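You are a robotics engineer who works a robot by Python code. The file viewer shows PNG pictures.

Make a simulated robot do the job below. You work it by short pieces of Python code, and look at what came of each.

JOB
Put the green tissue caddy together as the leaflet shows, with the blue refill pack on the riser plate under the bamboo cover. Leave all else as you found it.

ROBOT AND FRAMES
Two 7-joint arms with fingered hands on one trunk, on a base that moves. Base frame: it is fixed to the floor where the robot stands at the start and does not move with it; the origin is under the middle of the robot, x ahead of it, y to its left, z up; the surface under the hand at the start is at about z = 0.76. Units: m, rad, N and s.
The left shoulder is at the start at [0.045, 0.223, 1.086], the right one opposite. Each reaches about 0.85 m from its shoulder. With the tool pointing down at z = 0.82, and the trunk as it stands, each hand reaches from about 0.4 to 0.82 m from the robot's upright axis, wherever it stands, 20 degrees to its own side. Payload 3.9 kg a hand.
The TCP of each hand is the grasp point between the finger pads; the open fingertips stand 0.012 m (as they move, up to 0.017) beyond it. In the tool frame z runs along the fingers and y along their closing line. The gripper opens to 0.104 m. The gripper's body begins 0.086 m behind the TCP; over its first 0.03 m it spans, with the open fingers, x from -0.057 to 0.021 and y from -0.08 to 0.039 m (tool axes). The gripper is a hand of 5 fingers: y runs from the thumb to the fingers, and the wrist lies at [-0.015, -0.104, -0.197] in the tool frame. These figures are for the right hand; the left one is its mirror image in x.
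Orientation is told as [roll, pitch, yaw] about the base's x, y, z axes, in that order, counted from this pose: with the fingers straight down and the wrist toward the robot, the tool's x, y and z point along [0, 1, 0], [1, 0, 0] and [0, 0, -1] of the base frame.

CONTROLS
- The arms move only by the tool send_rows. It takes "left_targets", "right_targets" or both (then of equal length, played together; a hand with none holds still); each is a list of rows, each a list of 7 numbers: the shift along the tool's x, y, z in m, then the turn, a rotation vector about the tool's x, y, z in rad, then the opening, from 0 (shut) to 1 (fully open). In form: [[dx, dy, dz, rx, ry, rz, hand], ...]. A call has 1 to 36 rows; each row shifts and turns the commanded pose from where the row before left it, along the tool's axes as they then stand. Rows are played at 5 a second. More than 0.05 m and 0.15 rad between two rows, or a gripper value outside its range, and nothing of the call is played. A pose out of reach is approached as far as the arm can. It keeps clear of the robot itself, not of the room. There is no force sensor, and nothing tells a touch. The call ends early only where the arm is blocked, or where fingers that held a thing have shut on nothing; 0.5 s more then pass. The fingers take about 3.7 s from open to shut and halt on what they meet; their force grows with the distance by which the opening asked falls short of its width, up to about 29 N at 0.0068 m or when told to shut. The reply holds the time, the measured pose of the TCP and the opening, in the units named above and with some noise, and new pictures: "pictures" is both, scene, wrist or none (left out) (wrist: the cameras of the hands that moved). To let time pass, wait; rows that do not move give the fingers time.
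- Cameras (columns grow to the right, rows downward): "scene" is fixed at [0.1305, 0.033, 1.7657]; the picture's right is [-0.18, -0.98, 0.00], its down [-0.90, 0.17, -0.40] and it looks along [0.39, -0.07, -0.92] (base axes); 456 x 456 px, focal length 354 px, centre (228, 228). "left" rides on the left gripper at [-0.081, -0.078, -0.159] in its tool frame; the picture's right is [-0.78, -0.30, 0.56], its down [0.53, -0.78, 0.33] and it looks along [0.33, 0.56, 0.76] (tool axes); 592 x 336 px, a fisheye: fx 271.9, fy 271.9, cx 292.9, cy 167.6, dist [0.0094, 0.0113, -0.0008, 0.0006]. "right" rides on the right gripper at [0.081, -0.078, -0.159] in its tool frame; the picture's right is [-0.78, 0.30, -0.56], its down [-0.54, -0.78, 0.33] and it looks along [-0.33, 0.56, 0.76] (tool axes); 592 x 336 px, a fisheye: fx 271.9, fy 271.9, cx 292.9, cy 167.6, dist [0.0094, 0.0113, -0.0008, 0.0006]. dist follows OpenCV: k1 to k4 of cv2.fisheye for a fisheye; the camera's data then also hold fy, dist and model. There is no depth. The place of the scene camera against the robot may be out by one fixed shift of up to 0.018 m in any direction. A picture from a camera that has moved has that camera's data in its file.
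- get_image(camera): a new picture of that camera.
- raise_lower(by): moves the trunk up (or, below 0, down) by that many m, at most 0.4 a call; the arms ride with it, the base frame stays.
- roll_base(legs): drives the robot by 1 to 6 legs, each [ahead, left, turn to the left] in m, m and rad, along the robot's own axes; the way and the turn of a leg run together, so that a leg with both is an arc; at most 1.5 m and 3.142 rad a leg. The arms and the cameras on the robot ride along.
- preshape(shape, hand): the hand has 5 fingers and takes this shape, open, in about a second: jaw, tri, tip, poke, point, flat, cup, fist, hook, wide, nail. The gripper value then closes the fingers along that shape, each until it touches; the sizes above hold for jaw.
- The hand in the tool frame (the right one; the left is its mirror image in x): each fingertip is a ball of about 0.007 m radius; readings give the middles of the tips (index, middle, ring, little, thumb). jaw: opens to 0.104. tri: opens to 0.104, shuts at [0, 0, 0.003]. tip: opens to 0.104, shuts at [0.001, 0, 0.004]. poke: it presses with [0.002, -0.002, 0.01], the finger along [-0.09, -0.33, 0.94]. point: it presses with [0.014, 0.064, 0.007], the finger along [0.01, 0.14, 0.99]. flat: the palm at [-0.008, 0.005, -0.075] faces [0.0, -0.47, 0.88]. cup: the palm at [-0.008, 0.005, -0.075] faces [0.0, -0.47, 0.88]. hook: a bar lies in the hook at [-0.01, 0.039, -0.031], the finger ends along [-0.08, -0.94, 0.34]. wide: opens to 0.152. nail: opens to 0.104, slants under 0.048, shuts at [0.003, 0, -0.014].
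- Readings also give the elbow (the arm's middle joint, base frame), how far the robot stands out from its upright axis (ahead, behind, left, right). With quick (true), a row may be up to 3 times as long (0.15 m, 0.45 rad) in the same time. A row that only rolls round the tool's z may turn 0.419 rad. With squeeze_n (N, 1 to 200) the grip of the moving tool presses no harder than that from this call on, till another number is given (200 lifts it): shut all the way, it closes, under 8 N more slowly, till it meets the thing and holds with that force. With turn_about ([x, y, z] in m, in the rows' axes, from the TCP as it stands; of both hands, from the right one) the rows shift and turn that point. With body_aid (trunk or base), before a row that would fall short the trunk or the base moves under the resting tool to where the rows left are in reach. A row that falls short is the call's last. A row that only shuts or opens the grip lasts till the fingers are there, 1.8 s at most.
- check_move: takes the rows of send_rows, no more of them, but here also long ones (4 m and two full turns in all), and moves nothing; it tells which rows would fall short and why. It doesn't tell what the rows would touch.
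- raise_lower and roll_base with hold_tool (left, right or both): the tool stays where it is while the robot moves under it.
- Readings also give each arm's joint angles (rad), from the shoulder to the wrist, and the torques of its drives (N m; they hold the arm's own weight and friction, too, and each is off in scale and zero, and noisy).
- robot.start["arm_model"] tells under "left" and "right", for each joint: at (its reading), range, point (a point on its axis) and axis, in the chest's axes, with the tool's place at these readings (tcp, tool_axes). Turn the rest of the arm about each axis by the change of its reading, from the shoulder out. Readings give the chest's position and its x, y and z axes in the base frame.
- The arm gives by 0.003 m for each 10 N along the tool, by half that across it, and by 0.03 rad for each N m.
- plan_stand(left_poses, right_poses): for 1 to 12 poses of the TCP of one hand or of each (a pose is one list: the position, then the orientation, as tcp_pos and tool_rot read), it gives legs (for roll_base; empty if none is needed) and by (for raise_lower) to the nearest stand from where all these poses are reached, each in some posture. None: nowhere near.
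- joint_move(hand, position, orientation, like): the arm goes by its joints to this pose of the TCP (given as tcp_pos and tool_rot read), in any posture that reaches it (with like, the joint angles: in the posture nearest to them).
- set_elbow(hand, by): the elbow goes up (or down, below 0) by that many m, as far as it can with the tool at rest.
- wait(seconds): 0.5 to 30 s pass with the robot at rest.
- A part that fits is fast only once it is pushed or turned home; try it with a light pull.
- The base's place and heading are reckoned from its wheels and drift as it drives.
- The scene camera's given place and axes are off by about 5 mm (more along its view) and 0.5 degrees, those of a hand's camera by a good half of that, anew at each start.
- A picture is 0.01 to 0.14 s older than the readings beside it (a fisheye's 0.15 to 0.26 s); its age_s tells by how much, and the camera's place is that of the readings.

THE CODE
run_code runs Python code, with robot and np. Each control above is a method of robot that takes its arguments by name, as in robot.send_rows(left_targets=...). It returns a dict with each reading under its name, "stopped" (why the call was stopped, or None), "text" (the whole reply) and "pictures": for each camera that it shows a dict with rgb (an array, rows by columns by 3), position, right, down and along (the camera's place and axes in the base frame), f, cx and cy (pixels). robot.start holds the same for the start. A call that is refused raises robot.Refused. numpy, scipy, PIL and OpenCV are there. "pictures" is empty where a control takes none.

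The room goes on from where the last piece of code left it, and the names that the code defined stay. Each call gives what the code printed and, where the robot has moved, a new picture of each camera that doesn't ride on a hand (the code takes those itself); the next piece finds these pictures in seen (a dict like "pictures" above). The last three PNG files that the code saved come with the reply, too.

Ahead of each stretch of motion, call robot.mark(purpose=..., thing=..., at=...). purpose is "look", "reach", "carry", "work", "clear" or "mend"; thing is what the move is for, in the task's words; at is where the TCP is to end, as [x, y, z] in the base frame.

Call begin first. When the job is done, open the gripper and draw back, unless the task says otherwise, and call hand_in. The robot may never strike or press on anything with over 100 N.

Request:
begin()

```text
The code runs in /workdir/runs/start0.
t: 0.0
left_tcp_pos: [0.4812, 0.4389, 0.9075]
left_tool_rot: [0.0, 0.001, 0.0]
left_gripper_width: 0.1035
left_shape: jaw
left_fingertips: [[-0.006, 0.0584, 0.0031], [0.0108, 0.0592, 0.0041], [0.0278, 0.0597, 0.0008], [0.0431, 0.0577, -0.0191], [0.0003, -0.0587, 0.0025]]
left_joint angles: [0.524, 1.007, 0.098, 1.881, 0.997, -1.576, 0.209]
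left_joint torques: [6.38, 15.68, 7.3, 2.04, -0.08, 0.77, 0.04]
left_elbow: [0.1303, 0.502, 0.9351]
right_tcp_pos: [0.3751, -0.3296, 0.9716]
right_tool_rot: [0.001, -0.001, 0.001]
right_gripper_width: 0.1038
right_shape: jaw
right_fingertips: [[0.006, 0.058, 0.0029], [-0.0113, 0.0595, 0.0044], [-0.0283, 0.0592, -0.0003], [-0.0429, 0.0577, -0.0188], [0.0004, -0.0591, 0.0022]]
right_joint angles: [0.517, 1.726, -0.112, 2.396, -1.744, 1.213, -2.274]
right_joint torques: [4.29, 7.1, 4.86, -0.23, -0.71, -0.52, 0.17]
right_elbow: [0.0456, -0.5474, 1.1383]
trunk travel left (down, up): [-0.206, 0.185]
robot x, y, heading: [-0.0023, -0.001, -0.001]
stands out: [0.557, 0.413, 0.574, 0.62]
chest position: [0.0062, -0.0004, 1.0902]
chest axes: [[0.9924, 0.0, -0.123], [0.0, 1.0, -0.0001], [0.123, 0.0001, 0.9924]]
at 0 s; pictures: scene
```

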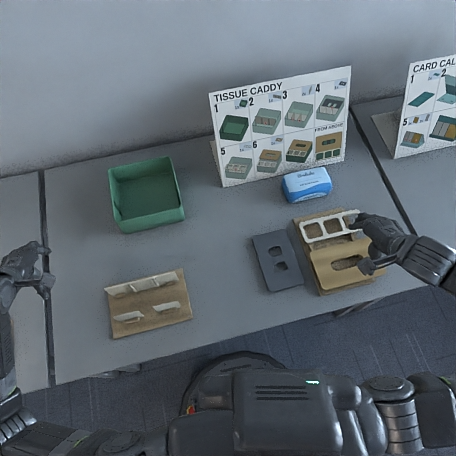

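```python
from PIL import Image
import cv2, json
print(robot.start.keys())
print(robot.start['arm_model'])
def save(p,name,s=1,box=None):
    im=Image.fromarray(np.asarray(p['rgb']).astype('uint8'))
    if box: im=im.crop(box)
    im=im.resize((int(im.width*s),int(im.height*s)),Image.LANCZOS); im.save(name)
S0=robot.get_image(camera='scene')['pictures']['scene']
print({k:v for k,v in S0.items() if k!='rgb'})
save(S0,'s.png',3)
R0=robot.get_image(camera='right')['pictures']['right']; save(R0,'r.png',2)
L0=robot.get_image(camera='left')['pictures']['left']; save(L0,'l.png',2)
print({k:v for k,v in R0.items() if k!='rgb'})
```

```text
dict_keys(['stopped', 'text', 't', 'left_tcp_pos', 'left_tool_rot', 'left_gripper_width', 'left_shape', 'left_fingertips', 'left_joint angles', 'left_joint torques', 'left_elbow', 'right_tcp_pos', 'right_tool_rot', 'right_gripper_width', 'right_shape', 'right_fingertips', 'right_joint angles', 'right_joint torques', 'right_elbow', 'trunk travel left (down, up)', 'robot x, y, heading', 'stands out', 'chest position', 'chest axes', 'pictures', 'arm_model'])
{'left': {'at': [0.52377, 1.00618, 0.09791, 1.88077, 0.99623, -1.57568, 0.20961], 'range': [[-1.15192, 2.96706], [-0.40143, 2.56563], [-2.56563, 2.56563], [0.03491, 2.51327], [-2.86234, 2.86234], [-2.00713, 2.00713], [-3.00197, 3.00197]], 'point': [[0.0398, 0.1534, 0.0006], [0.0398, 0.2229, 0.0006], [0.0661, 0.306, -0.0449], [0.1439, 0.5007, -0.1397], [0.2217, 0.497, -0.0789], [0.3655, 0.4542, 0.0617], [0.4038, 0.4542, 0.0221]], 'axis': [[0.0, -1.0, -0.0001], [0.8658, 0.0, 0.5003], [-0.2677, -0.8449, 0.4631], [0.5053, -0.5324, -0.6792], [-0.6996, 0.208, -0.6836], [-0.1495, -0.9781, -0.1447], [-0.6954, 0.0, 0.7187]], 'slides': [False, False, False, False, False, False, False], 'tcp': [0.4934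, 0.4392, -0.1213], 'tool_axes': [[-0.0001, 1.0, 0.0], [0.9924, 0.0001, 0.1228], [0.1228, 0.0, -0.9924]]}, 'right': {'at': [0.51574, 1.72526, -0.11188, 2.39616, -1.74271, 1.21248, -2.27399], 'range': [[-1.15192, 2.96706], [-0.40143, 2.56563], [-2.56563, 2.56563], [0.03491, 2.51327], [-2.86234, 2.86234], [-2.00713, 2.00713], [-3.00197, 3.00197]], 'point': [[0.0398, -0.1537, 0.0006], [0.0398, -0.2232, 0.0006], [0.0323, -0.3203, 0.0137], [0.0333, -0.5472, 0.0523], [0.1115, -0.4918, 0.0762], [0.2511, -0.3449, 0.111], [0.2893, -0.3449, 0.0715]], 'axis': [[0.0, -1.0, -0.0001], [-0.8698, 0.0, -0.4933], [-0.0759, -0.9881, 0.1337], [-0.3873, 0.1528, 0.9092], [0.679, 0.7144, 0.1692], [-0.5482, 0.6467, -0.5304], [0.6954, 0.0001, -0.7186]], 'slides': [False, False, False, False, False, False, False], 'tcp': [0.379, -0.3298, -0.0719], 'tool_axes': [[-0.0001, 1.0, 0.0001], [0.9924, 0.0001, 0.1229], [0.1229, 0.0001, -0.9924]]}}
{'position': array([0.1305, 0.033 , 1.7657]), 'right': array([-0.1803, -0.9836,  0.    ]), 'down': array([-0.9018,  0.1653, -0.3994]), 'along': array([ 0.3928, -0.072 , -0.9168]), 'f': 353.5, 'cx': 228.0, 'cy': 228.0, 'age_s': 0.079}
{'position': array([ 0.2958, -0.2481,  1.1302]), 'right': array([ 0.296 , -0.7759,  0.5571]), 'down': array([-0.7773, -0.5347, -0.3317]), 'along': array([ 0.5552, -0.3349, -0.7613]), 'f': 271.9, 'cx': 292.9, 'cy': 167.6, 'fy': 271.9, 'dist': array([ 0.0094,  0.0113, -0.0008,  0.0006]), 'model': 'fisheye', 'age_s': 0.195}
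at 0 s; pictures: s.png, r.png, l.png
```

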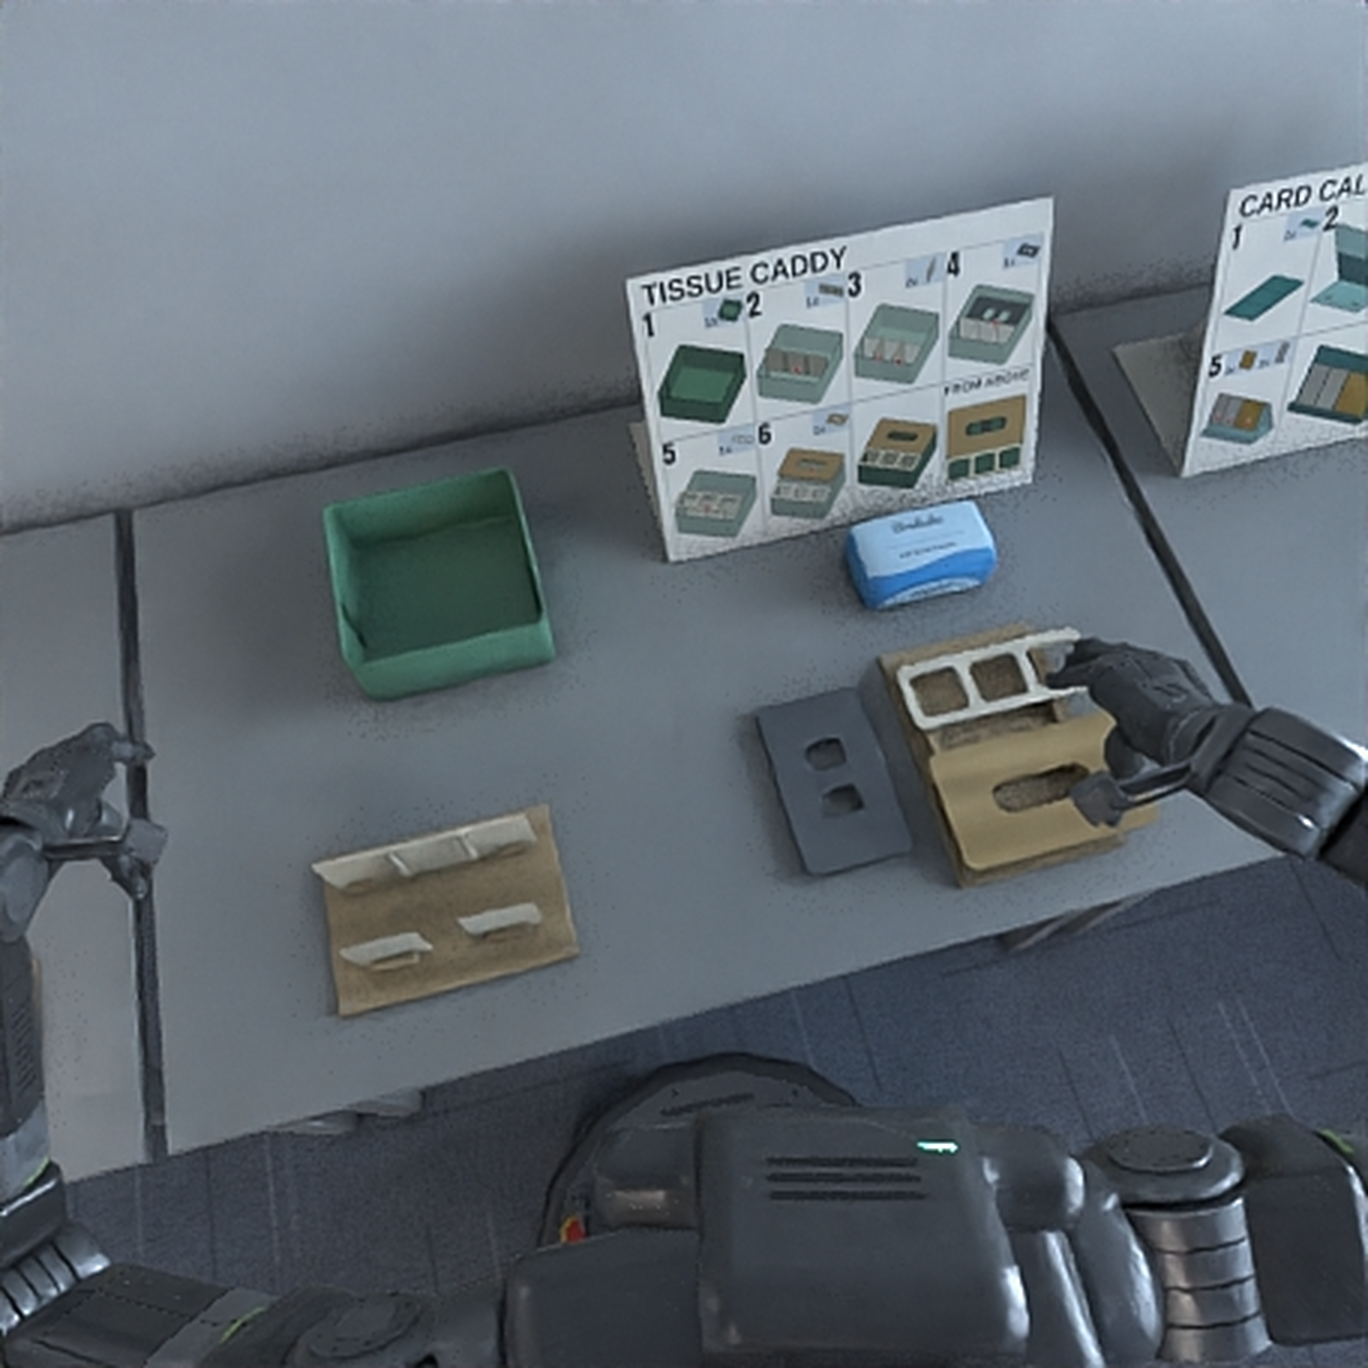

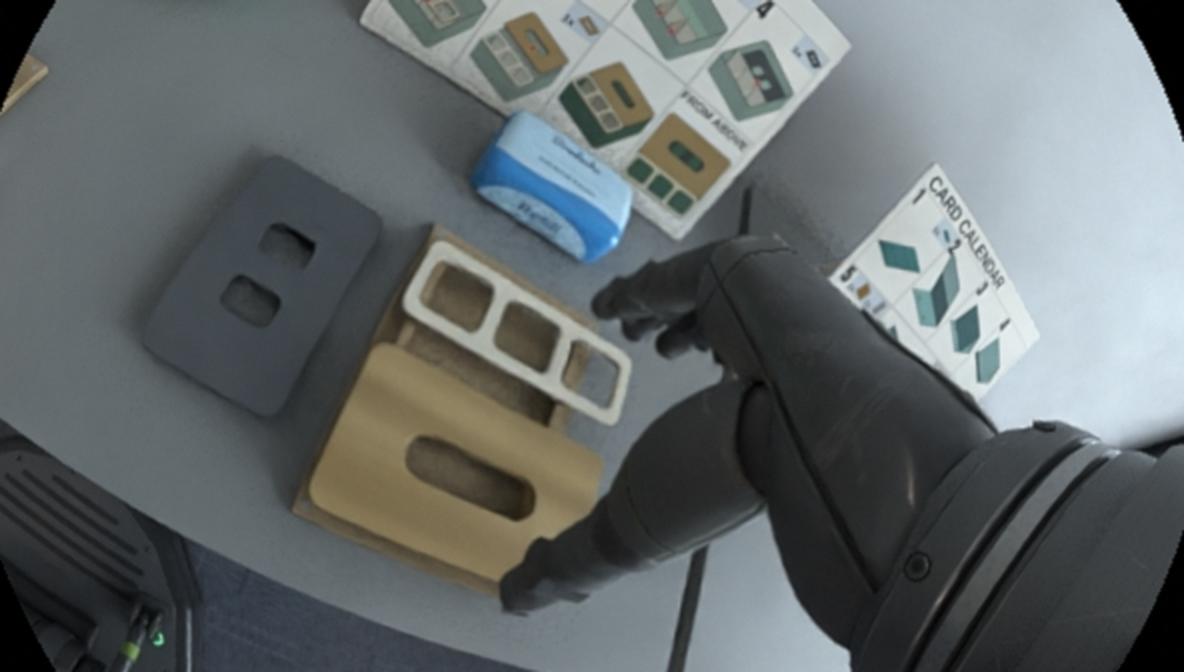

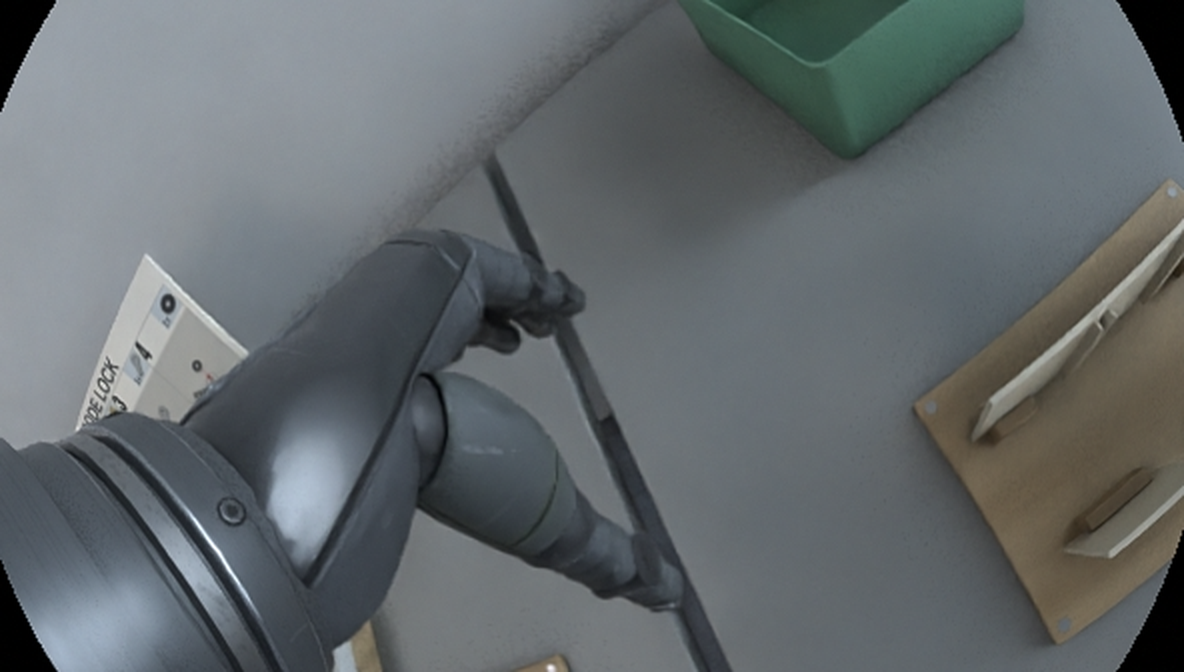

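```python
def avg(cam,n=8):
    ps=[robot.get_image(camera=cam)['pictures'][cam] for i in range(n)]
    p=dict(ps[-1]); p['rgb']=np.mean([np.asarray(q['rgb']).astype(float) for q in ps],0)
    for k in ['position','right','down','along']: p[k]=np.mean([q[k] for q in ps],0)
    return p
S0=avg('scene',16);R0=avg('right');L0=avg('left')
save(S0,'a.png',9,(200,60,360,195))
save(S0,'b.png',7,(85,145,215,345))
save(R0,'c.png',5,(170,0,440,140))
```

```text
at 0 s; pictures: a.png, b.png, c.png
```

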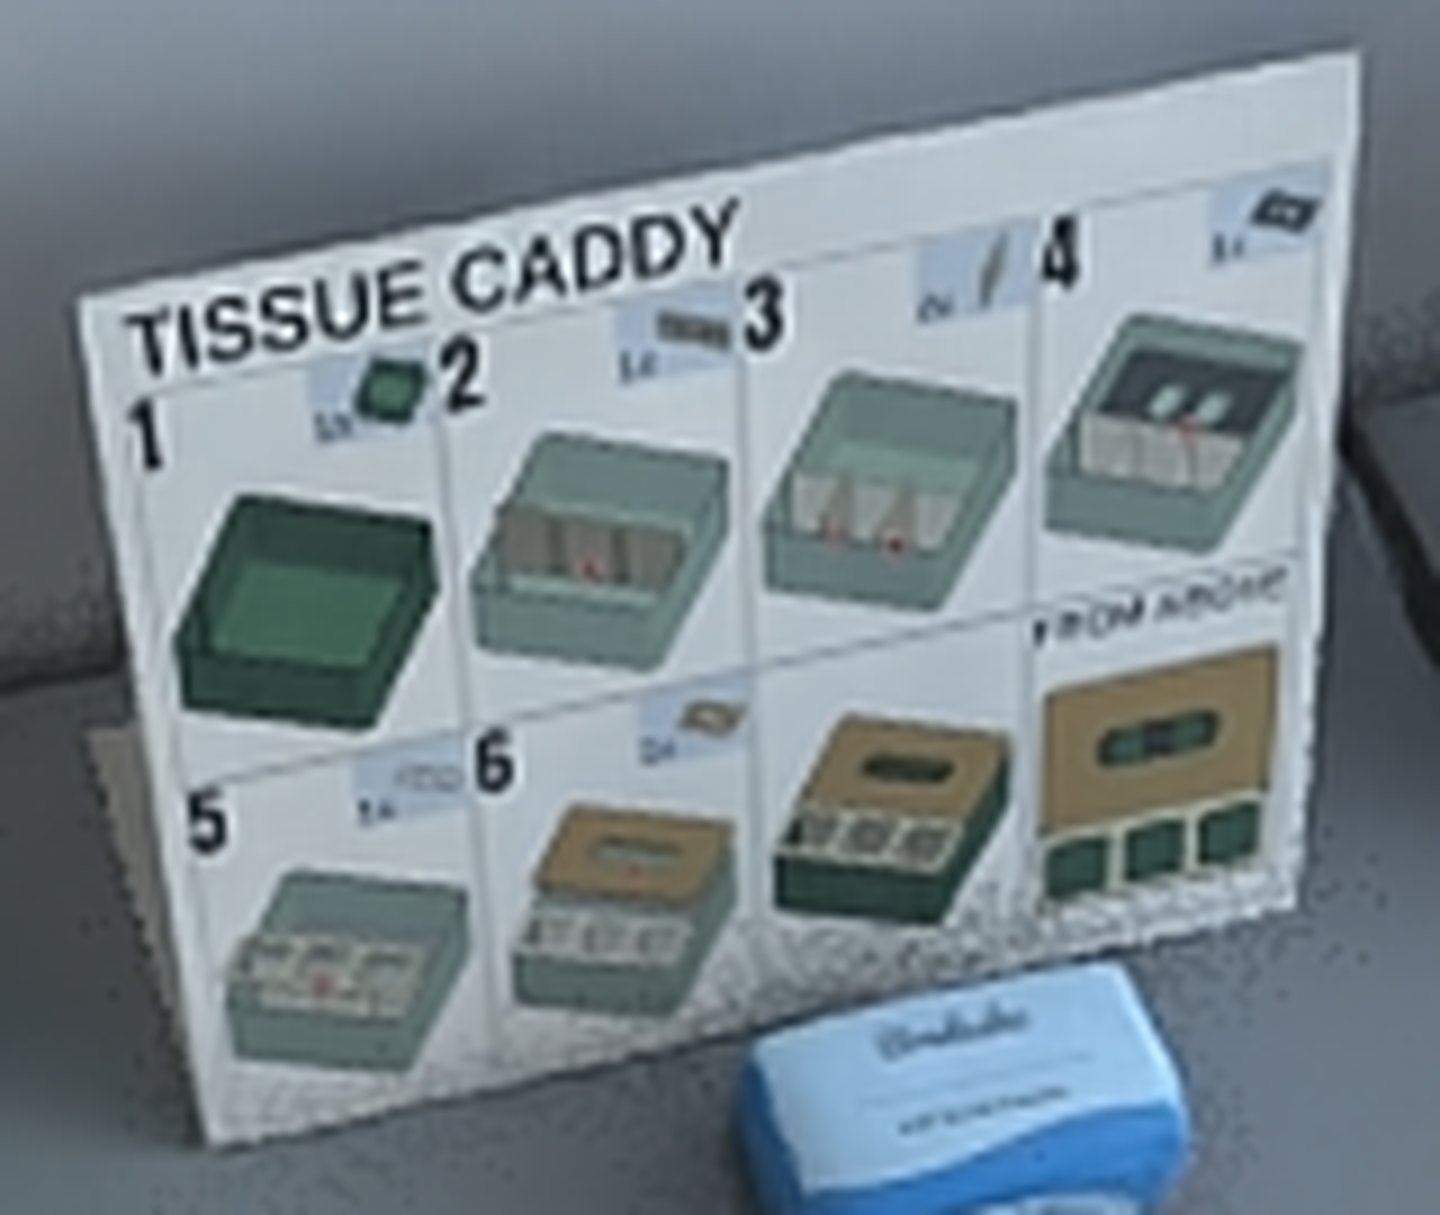

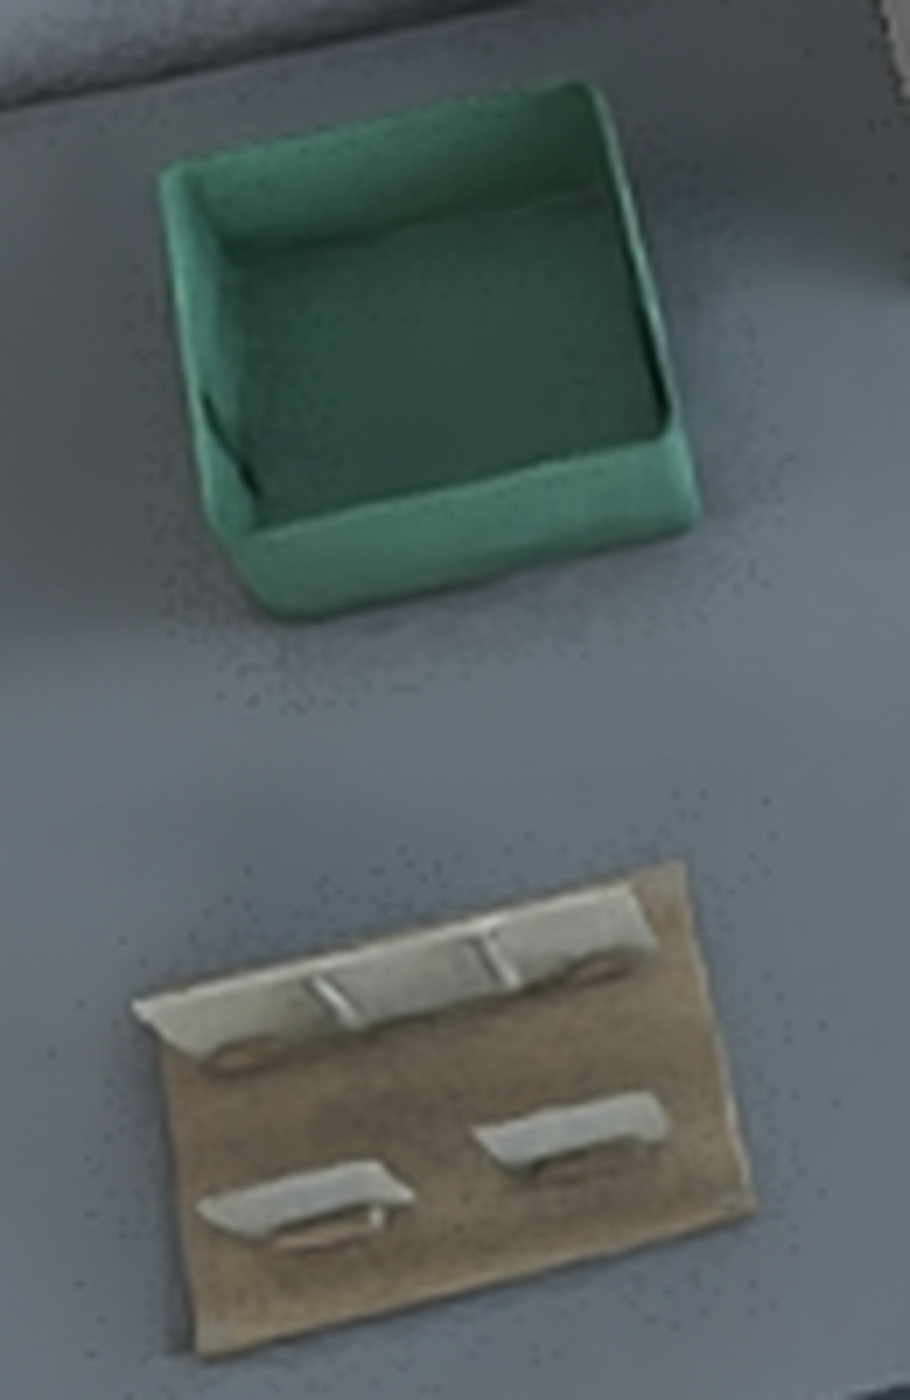

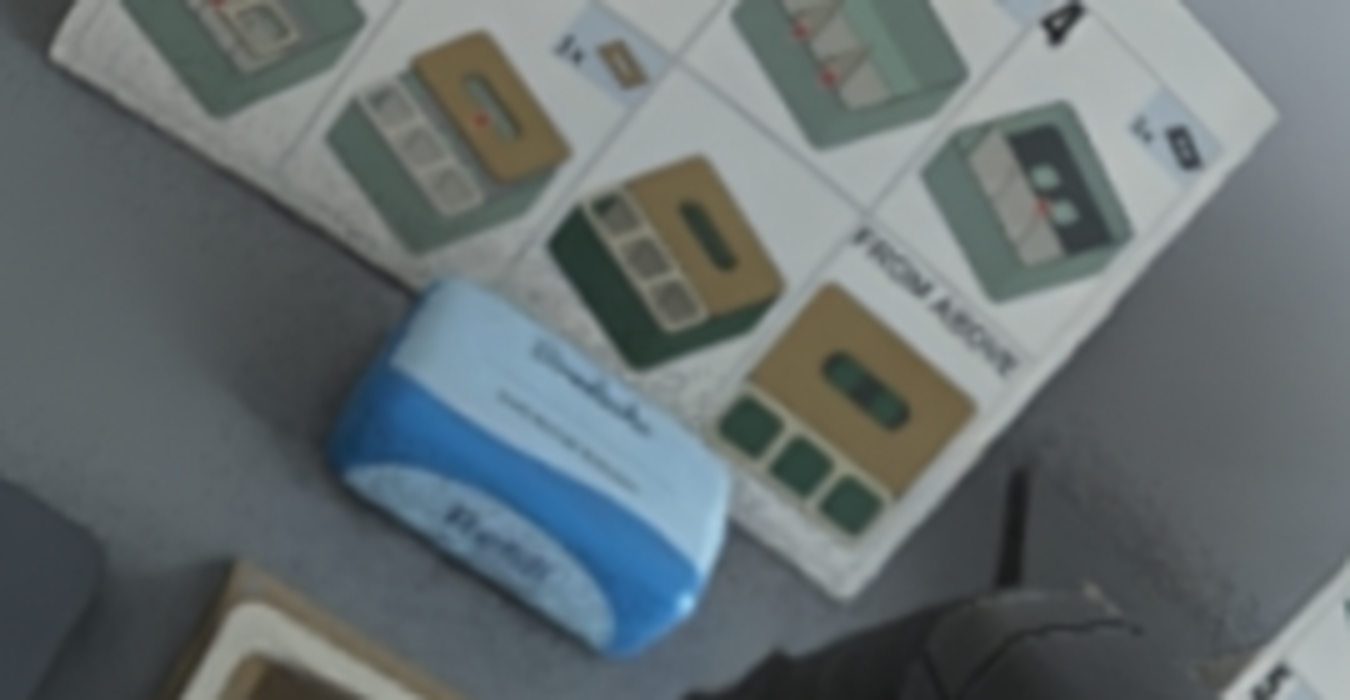

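```python
from scipy.spatial.transform import Rotation as Rot
from scipy.optimize import least_squares
from PIL import ImageDraw
np.set_printoptions(precision=4,suppress=True,linewidth=150)
def CM(p): return np.array([p['right'],p['down'],p['along']])
def proj(p,X):
    X=np.asarray(X,float); c=(X-np.array(p['position']))@CM(p).T
    if p.get('model')=='fisheye':
        r=np.hypot(c[...,0],c[...,1]); th=np.arctan2(r,c[...,2]); k=p['dist']
        td=th*(1+k[0]*th**2+k[1]*th**4+k[2]*th**6+k[3]*th**8); s=td/np.maximum(r,1e-9)
    else: s=1/c[...,2]
    return np.stack([p['cx']+p['f']*c[...,0]*s,p['cy']+p['f']*c[...,1]*s],-1)
def ray(p,uv):
    x=(uv[0]-p['cx'])/p['f']; y=(uv[1]-p['cy'])/p['f']
    if p.get('model')=='fisheye':
        td=np.hypot(x,y); th=td; k=p['dist']
        for i in range(30): th=td/(1+k[0]*th**2+k[1]*th**4+k[2]*th**6+k[3]*th**8)
        d=np.array([x/td*np.sin(th),y/td*np.sin(th),np.cos(th)])
    else: d=np.array([x,y,1.]); d/=np.linalg.norm(d)
    return d@CM(p)
def onz(p,uv,z):
    d=ray(p,uv); o=np.array(p['position']); return o+d*(z-o[2])/d[2]
def tri(*obs):
    A=np.zeros((3,3));b=np.zeros(3)
    for p,uv in obs:
        d=ray(p,uv);M=np.eye(3)-np.outer(d,d);A+=M;b+=M@np.array(p['position'])
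    X=np.linalg.solve(A,b); return X,[np.round(proj(p,X)-uv,1) for p,uv in obs]
def zoom(p,name,box,s,gain=1,pts=None,lines=None,step=10):
    # continuous coords: pixel i covers [i,i+1)
    a=np.clip(np.asarray(p['rgb']).astype(float)*gain,0,255).astype('uint8')
    im=Image.fromarray(a).crop(box); im=im.resize((int(im.width*s),int(im.height*s)),Image.BICUBIC)
    d=ImageDraw.Draw(im)
    for u in range((box[0]//step+1)*step,box[2],step):
        d.line([((u-box[0])*s,0),((u-box[0])*s,6)],fill='yellow'); d.text(((u-box[0])*s-8,8),str(u),fill='yellow')
    for v in range((box[1]//step+1)*step,box[3],step):
        d.line([(0,(v-box[1])*s),(6,(v-box[1])*s)],fill='yellow'); d.text((8,(v-box[1])*s-5),str(v),fill='yellow')
    T=lambda X:(proj(p,X)-np.array(box[:2]))*s
    for X in (pts if pts is not None else []):
        u,v=T(X); d.ellipse([u-3,v-3,u+3,v+3],outline='red')
    for L in (lines or []):
        L=np.array(L,float)
        for A,B in zip(L[:-1],L[1:]):
            d.line([tuple(q) for q in T(np.linspace(A,B,12))],fill='red')
    im.save(name)
def ortho(p,name,z,xr,yr,res=0.00025,gain=1,lines=None,grid=0.01):
    xs=np.arange(xr[1],xr[0],-res); ys=np.arange(yr[1],yr[0],-res)
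    X,Y=np.meshgrid(xs,ys,indexing='ij'); uv=proj(p,np.stack([X,Y,np.full_like(X,z)],-1))-0.5
    a=cv2.remap(np.asarray(p['rgb']).astype('float32'),uv[...,0].astype('float32'),uv[...,1].astype('float32'),cv2.INTER_CUBIC)
    im=Image.fromarray(np.clip(a*gain,0,255).astype('uint8')); d=ImageDraw.Draw(im)
    gx=np.arange(np.ceil(xr[0]/grid),xr[1]/grid)*grid; gy=np.arange(np.ceil(yr[0]/grid),yr[1]/grid)*grid
    for x in gx:
        d.text((2,(xr[1]-x)/res-5),'%.0f'%(x*1000),fill='yellow')
        for y in gy:
            u,v=(yr[1]-y)/res,(xr[1]-x)/res; d.point([(u,v),(u+1,v),(u,v+1),(u-1,v),(u,v-1)],fill='yellow')
    for y in gy: d.text(((yr[1]-y)/res-8,2),'%.0f'%(y*1000),fill='yellow')
    for L in (lines or []): d.line([((yr[1]-q[1])/res,(xr[1]-q[0])/res) for q in L],fill='red')
    if name: im.save(name)
    return im
zoom(L0,'a.png',(320,0,592,336),4,1.3)
zoom(R0,'b.png',(60,40,340,320),4.5,1.2)
zoom(S0,'c.png',(240,155,400,305),8,1.3)
```

```text
at 0 s; pictures: a.png, b.png, c.png
```

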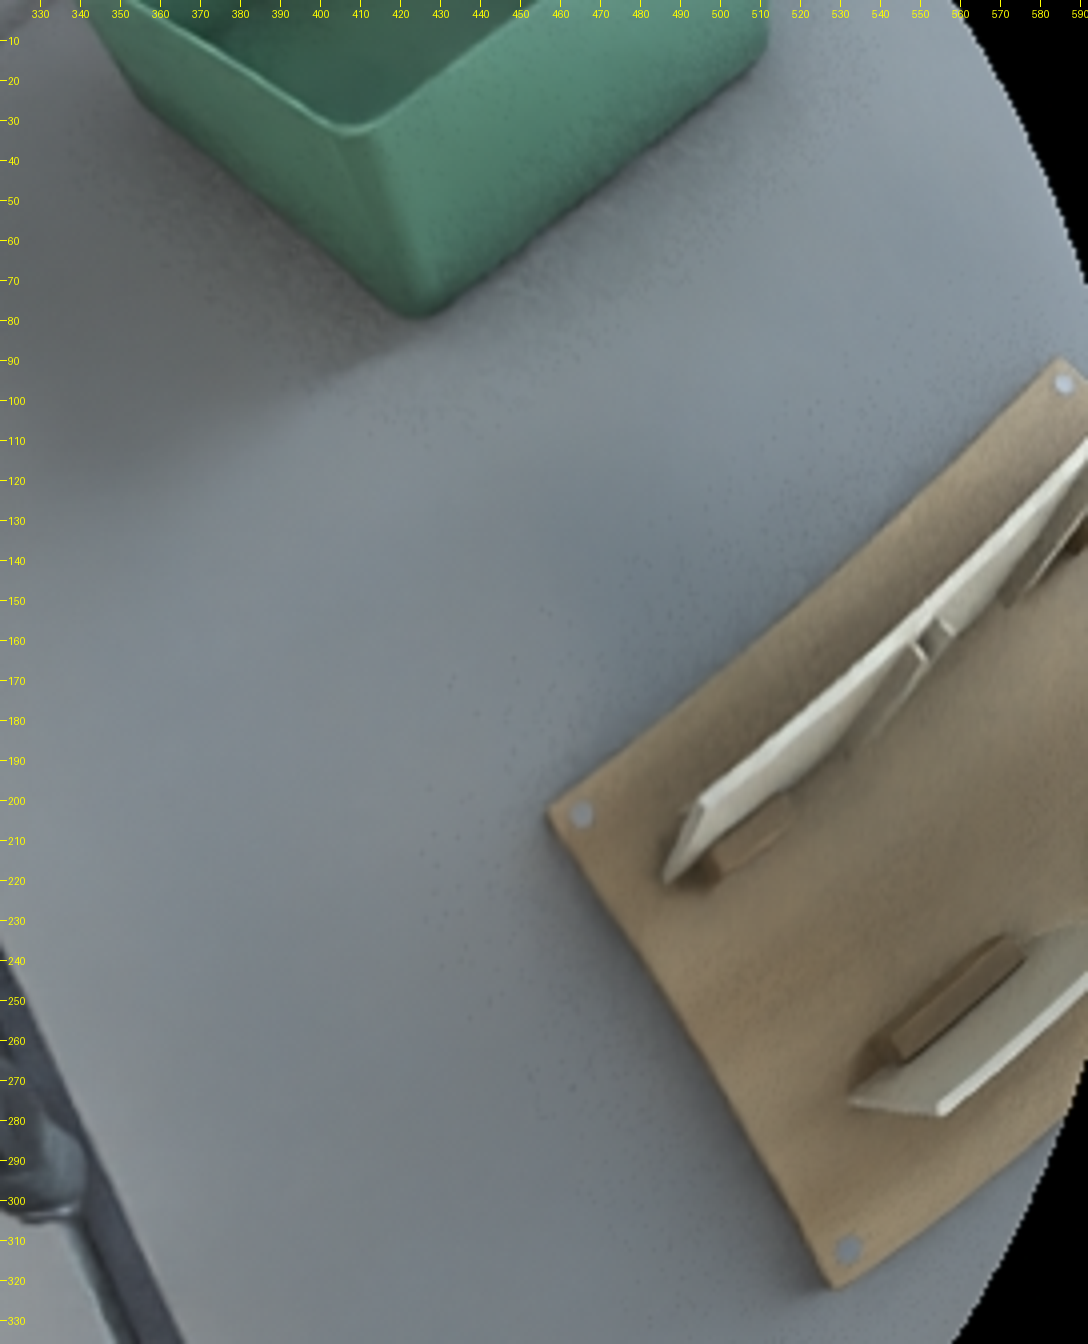

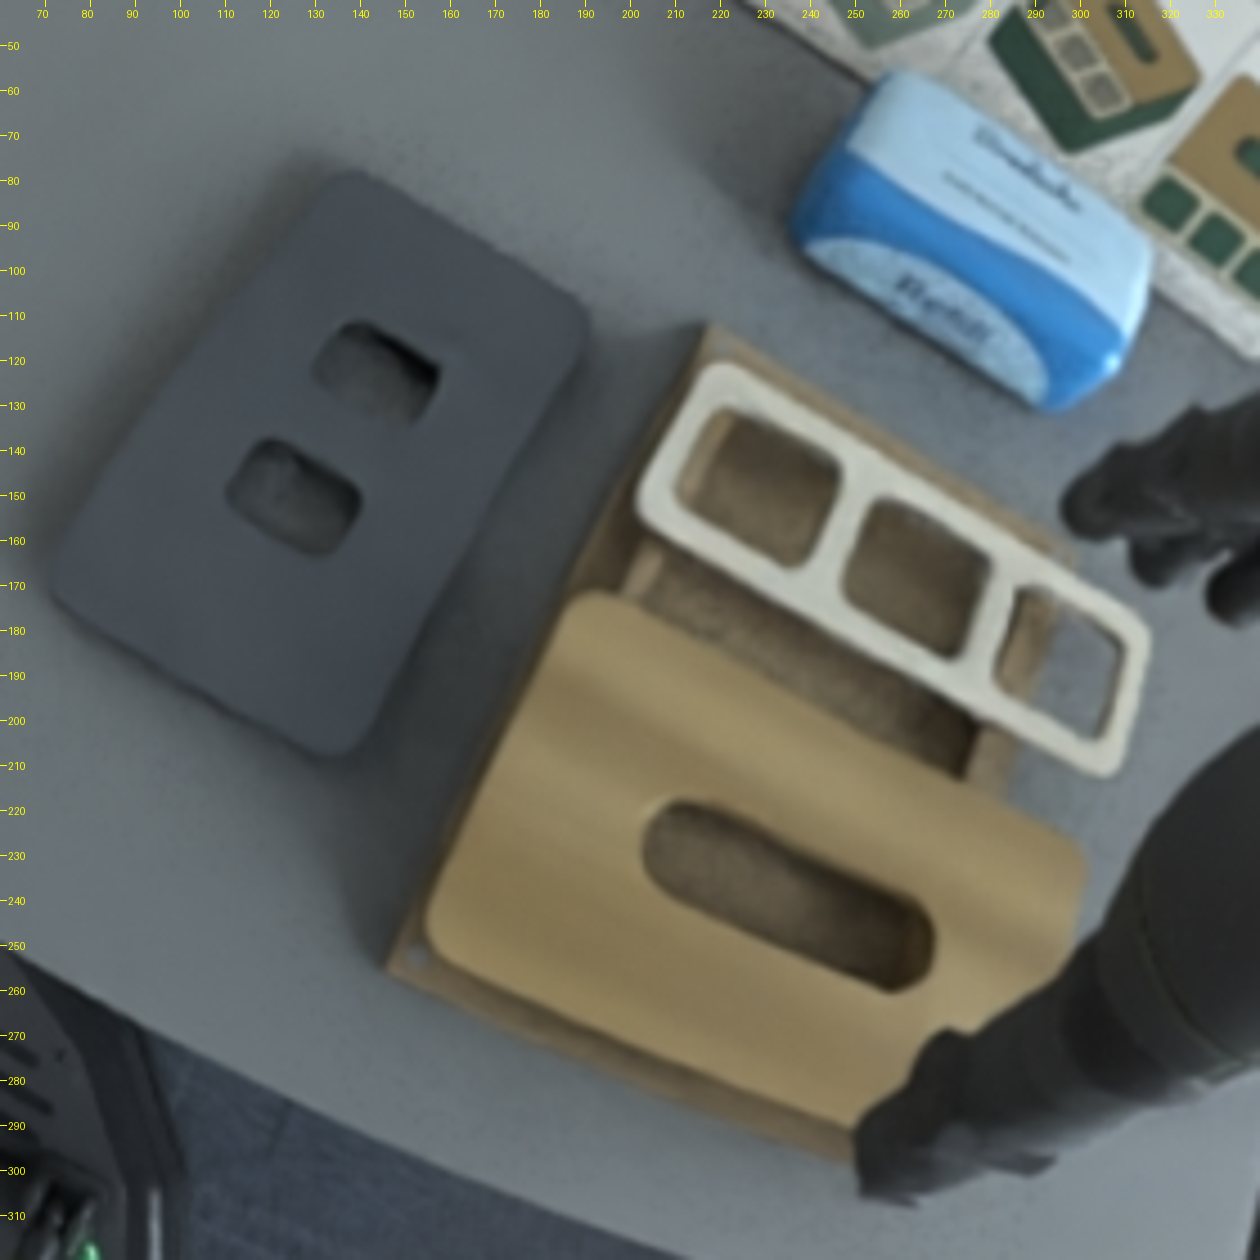

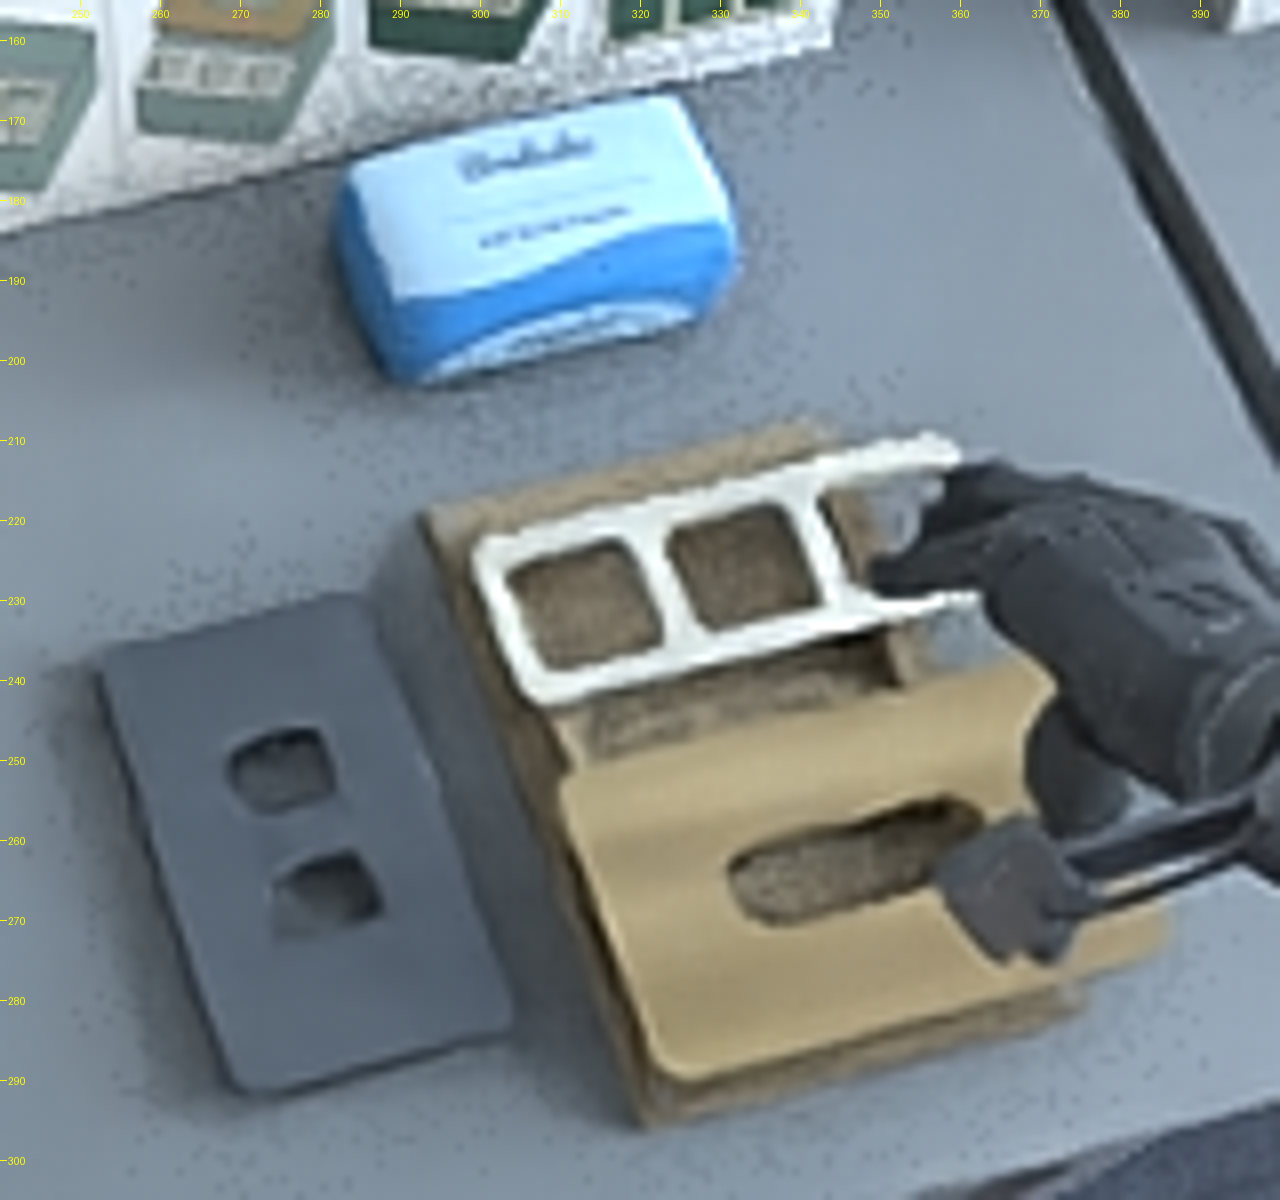

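```python
def Z(box,s): return lambda u,v:(box[0]+u/s,box[1]+v/s)
zl=Z((320,0),4); zr=Z((60,40),4.5); zs=Z((240,155),8); zb=Z((85,145),7)
print('rack FL',tri((R0,zr(708,324)),(S0,zs(420,512))))
print('rack NL',tri((R0,zr(385,968)),(S0,zs(645,1130))))
print('riser hole1',tri((R0,zr(376,374)),(S0,zs(283,770))))
print('riser hole2',tri((R0,zr(294,497)),(S0,zs(326,893))))
print('frame hole1',tri((R0,zr(759,487)),(S0,zs(585,603))))
print('frame hole2',tri((R0,zr(916,578)),(S0,zs(745,567))))
print('cover slot L',tri((R0,zr(644,832)),(S0,zs(730,890))))
print('cover NL',tri((R0,zr(430,935)),(S0,zs(665,1072))))
print('pack txt',tri((R0,zr(1028,170)),(S0,zs(527,158))))
print('board FL',tri((L0,zl(548,812)),(S0,zb(155,1005))))
print('board NL',tri((L0,zl(835,1289)),(S0,zb(198,1358))))
print('board FR',tri((L0,zl(1060,357)),(S0,zb(683,860)),(R0,(23.5,34))))
print('long top L',tri((L0,zl(702,800)),(S0,zb(135,1005))))
print('short top L',tri((L0,zl(941,1109)),(S0,zb(197,1205))))
print('box top NL',tri((L0,zl(350,133)),(S0,zb(220,535))))
print('box bot NL',tri((L0,zl(415,318)),(S0,zb(280,615))))
ortho(S0,'a.png',0.76,(0.25,0.85),(-0.45,0.4),0.0006,1.3,grid=0.05)
ortho(S0,'b.png',0.82,(0.3,0.8),(0.0,0.35),0.0004,1.3,grid=0.02)
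```

```text
rack FL (array([ 0.5442, -0.2444,  0.7926]), [array([-2.3,  0.5]), array([ 0.7, -1. ])])
rack NL (array([ 0.3129, -0.2664,  0.7558]), [array([-0.5,  6.8]), array([-1.9, -2.6])])
riser hole1 (array([ 0.4559, -0.1687,  0.7929]), [array([-3.8,  2.8]), array([ 0.4, -2.1])])
riser hole2 (array([ 0.409 , -0.1723,  0.7917]), [array([-3.8,  4.2]), array([-0. , -2.5])])
frame hole1 (array([ 0.4843, -0.2847,  0.8229]), [array([-1.8,  0.4]), array([ 0.5, -0.7])])
frame hole2 (array([ 0.4791, -0.3368,  0.8407]), [array([-0. , -0.1]), array([0., 0.])])
cover slot L (array([ 0.3723, -0.301 ,  0.8297]), [array([-2.6,  3.7]), array([-0.2, -1.9])])
cover NL (array([ 0.3256, -0.2711,  0.7857]), [array([-1. ,  6.4]), array([-1.5, -2.4])])
pack txt (array([ 0.6626, -0.3093,  0.8343]), [array([-0.7, -0.2]), array([ 0.4, -0.2])])
board FL (array([0.4514, 0.3312, 0.7533]), [array([ 2.9, 11.1]), array([ 0.7, -4.3])])
board NL (array([0.3009, 0.3216, 0.7399]), [array([-2.7,  6.7]), array([ 2. , -2.2])])
board FR (array([0.4699, 0.1098, 0.7656]), [array([3.3, 3.5]), array([-0.9, -4. ]), array([-2.3,  3.3])])
long top L (array([0.422 , 0.3121, 0.843 ]), [array([ 2.5, 12. ]), array([ 0.8, -3.5])])
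short top L (array([0.3443, 0.2964, 0.8221]), [array([-1.6,  9.8]), array([ 1.7, -2.6])])
box top NL (array([0.6011, 0.2717, 0.8615]), [array([6.5, 2.8]), array([-1.8, -1.9])])
box bot NL (array([0.6046, 0.2703, 0.7726]), [array([5.1, 3.4]), array([-1.4, -2.1])])
at 0 s; pictures: a.png, b.png
```

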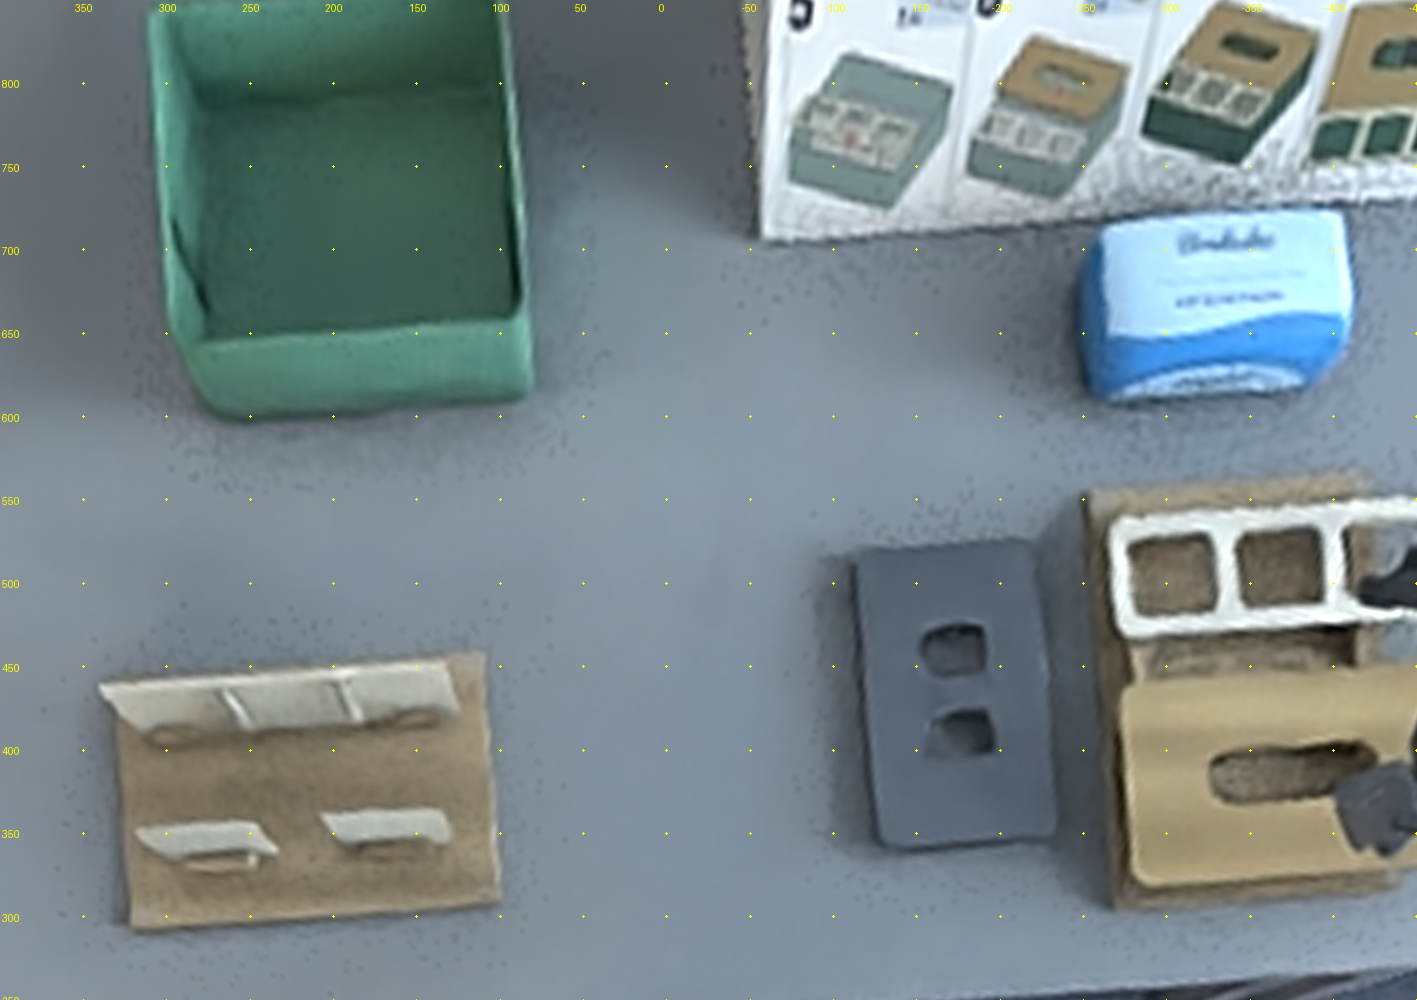

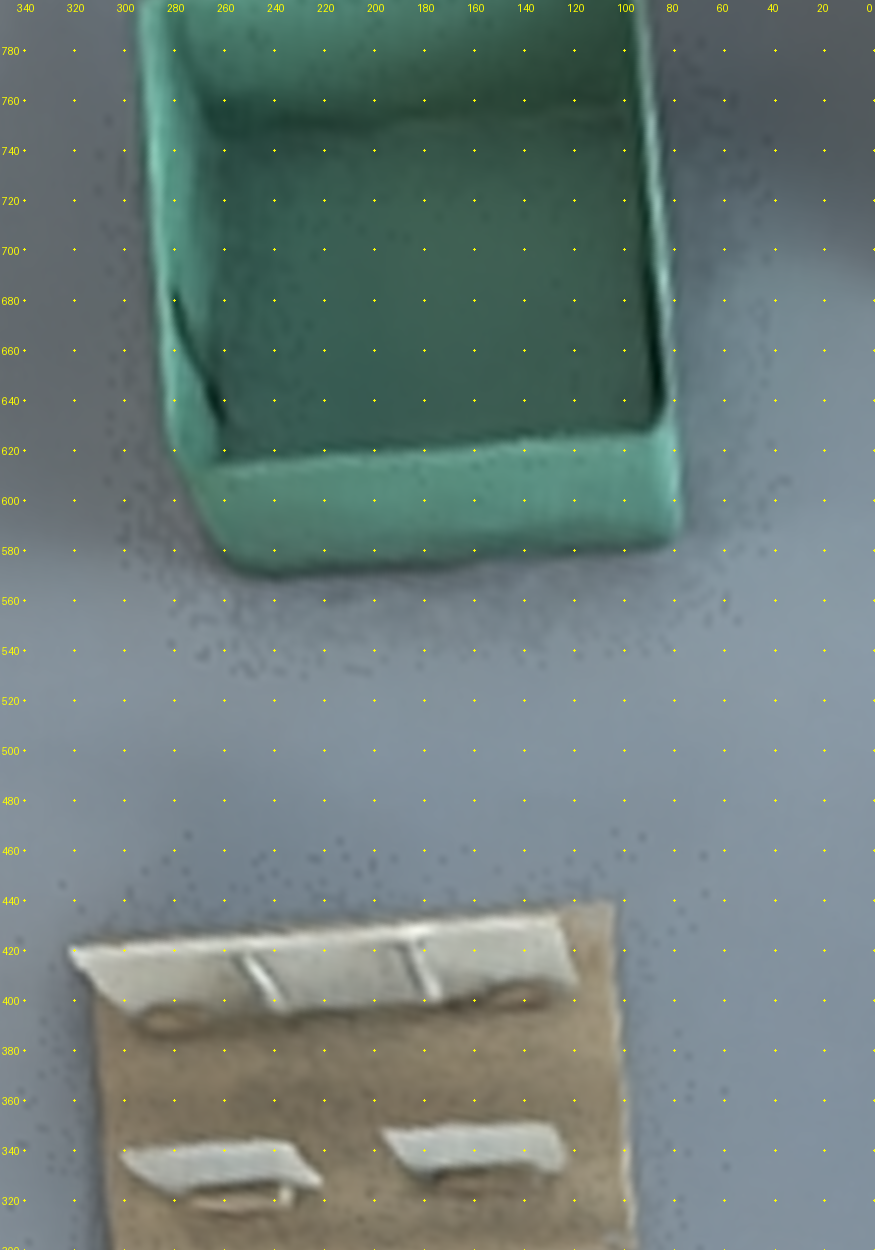

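```python
RB=np.array([[0,1,0],[1,0,0],[0,0,-1.]])
def RM(rpy): return Rot.from_euler('xyz',rpy).as_matrix()@RB
def RPY(R): return Rot.from_matrix(R@RB.T).as_euler('xyz')
r=robot.get_image(camera='left'); print(r.keys()); print(r['text'])
for i in range(4):
    r=robot.get_image(camera='left'); print(r.get('left_tcp_pos'),r.get('left_tool_rot'),r['pictures']['left']['position'],r['pictures']['left']['along'],r.get('left_joint torques'))
st=robot.start
def tips(st,h): return np.array(st[h+'_tcp_pos'])+np.array(st[h+'_fingertips'])@RM(st[h+'_tool_rot']).T
zoom(L0,'a.png',(200,100,380,330),5,1.4,pts=tips(st,'left'))
zoom(R0,'b.png',(220,100,400,330),5,1.6,pts=tips(st,'right'))
zoom(S0,'c.png',(0,190,456,330),3.4,1.6,pts=list(tips(st,'right'))+list(tips(st,'left'))+[R0['position'],L0['position']])
for lp in ([0.42,0.22,0.83,0,0,0.05],[0.67,0.18,0.83,0,0,0.05],[0.67,0.18,0.93,0,0,0.05],[0.34,0.26,0.83,0,0,0.05],[0.34,0.16,0.83,0,0,0.05],[0.63,0.15,0.83,0,0,-1.52],[0.63,0.15,0.93,0,0,-1.52],[0.63,0.15,0.83,0,0,1.62]):
    print(lp,robot.plan_stand(left_poses=[lp])['text'])
for rp in ([0.42,-0.17,0.78,0,0,0.05],[0.72,0.18,0.79,0,0,1.62],[0.72,0.18,0.9,0,0,1.62],[0.72,0.18,0.82,0,0,0.05],[0.64,-0.31,0.79,0,0,0.05]):
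    print(rp,robot.plan_stand(right_poses=[rp])['text'])
```

```text
dict_keys(['stopped', 'text', 'taken', 'pictures'])
taken
None None [0.4024 0.3587 1.0664] [ 0.5544  0.3361 -0.7613] None
None None [0.4024 0.3587 1.0664] [ 0.5544  0.3361 -0.7613] None
None None [0.4024 0.3587 1.0664] [ 0.5544  0.3361 -0.7613] None
None None [0.4024 0.3587 1.0664] [ 0.5544  0.3361 -0.7613] None
[0.42, 0.22, 0.83, 0, 0, 0.05] legs: []
by: 0.0
[0.67, 0.18, 0.83, 0, 0, 0.05] legs: []
by: -0.1
[0.67, 0.18, 0.93, 0, 0, 0.05] legs: []
by: -0.1
[0.34, 0.26, 0.83, 0, 0, 0.05] legs: []
by: 0.1
[0.34, 0.16, 0.83, 0, 0, 0.05] legs: []
by: 0.1
[0.63, 0.15, 0.83, 0, 0, -1.52] legs: [[0.075, 0.0, 0.0]]
by: -0.1
[0.63, 0.15, 0.93, 0, 0, -1.52] legs: [[0.075, 0.0, 0.0]]
by: -0.1
[0.63, 0.15, 0.83, 0, 0, 1.62] legs: [[0.075, 0.0, 0.0]]
by: -0.1
[0.42, -0.17, 0.78, 0, 0, 0.05] legs: []
by: 0.0
[0.72, 0.18, 0.79, 0, 0, 1.62] legs: [[0.15, 0.075, 0.0], [0.0, 0.0, 0.262]]
by: -0.1
[0.72, 0.18, 0.9, 0, 0, 1.62] legs: [[0.15, 0.075, 0.0], [0.0, 0.0, 0.262]]
by: -0.1
[0.72, 0.18, 0.82, 0, 0, 0.05] legs: [[0.15, 0.15, 0.0]]
by: 0.0
[0.64, -0.31, 0.79, 0, 0, 0.05] legs: []
by: -0.1
at 0 s; pictures: scene, a.png, b.png, c.png
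```

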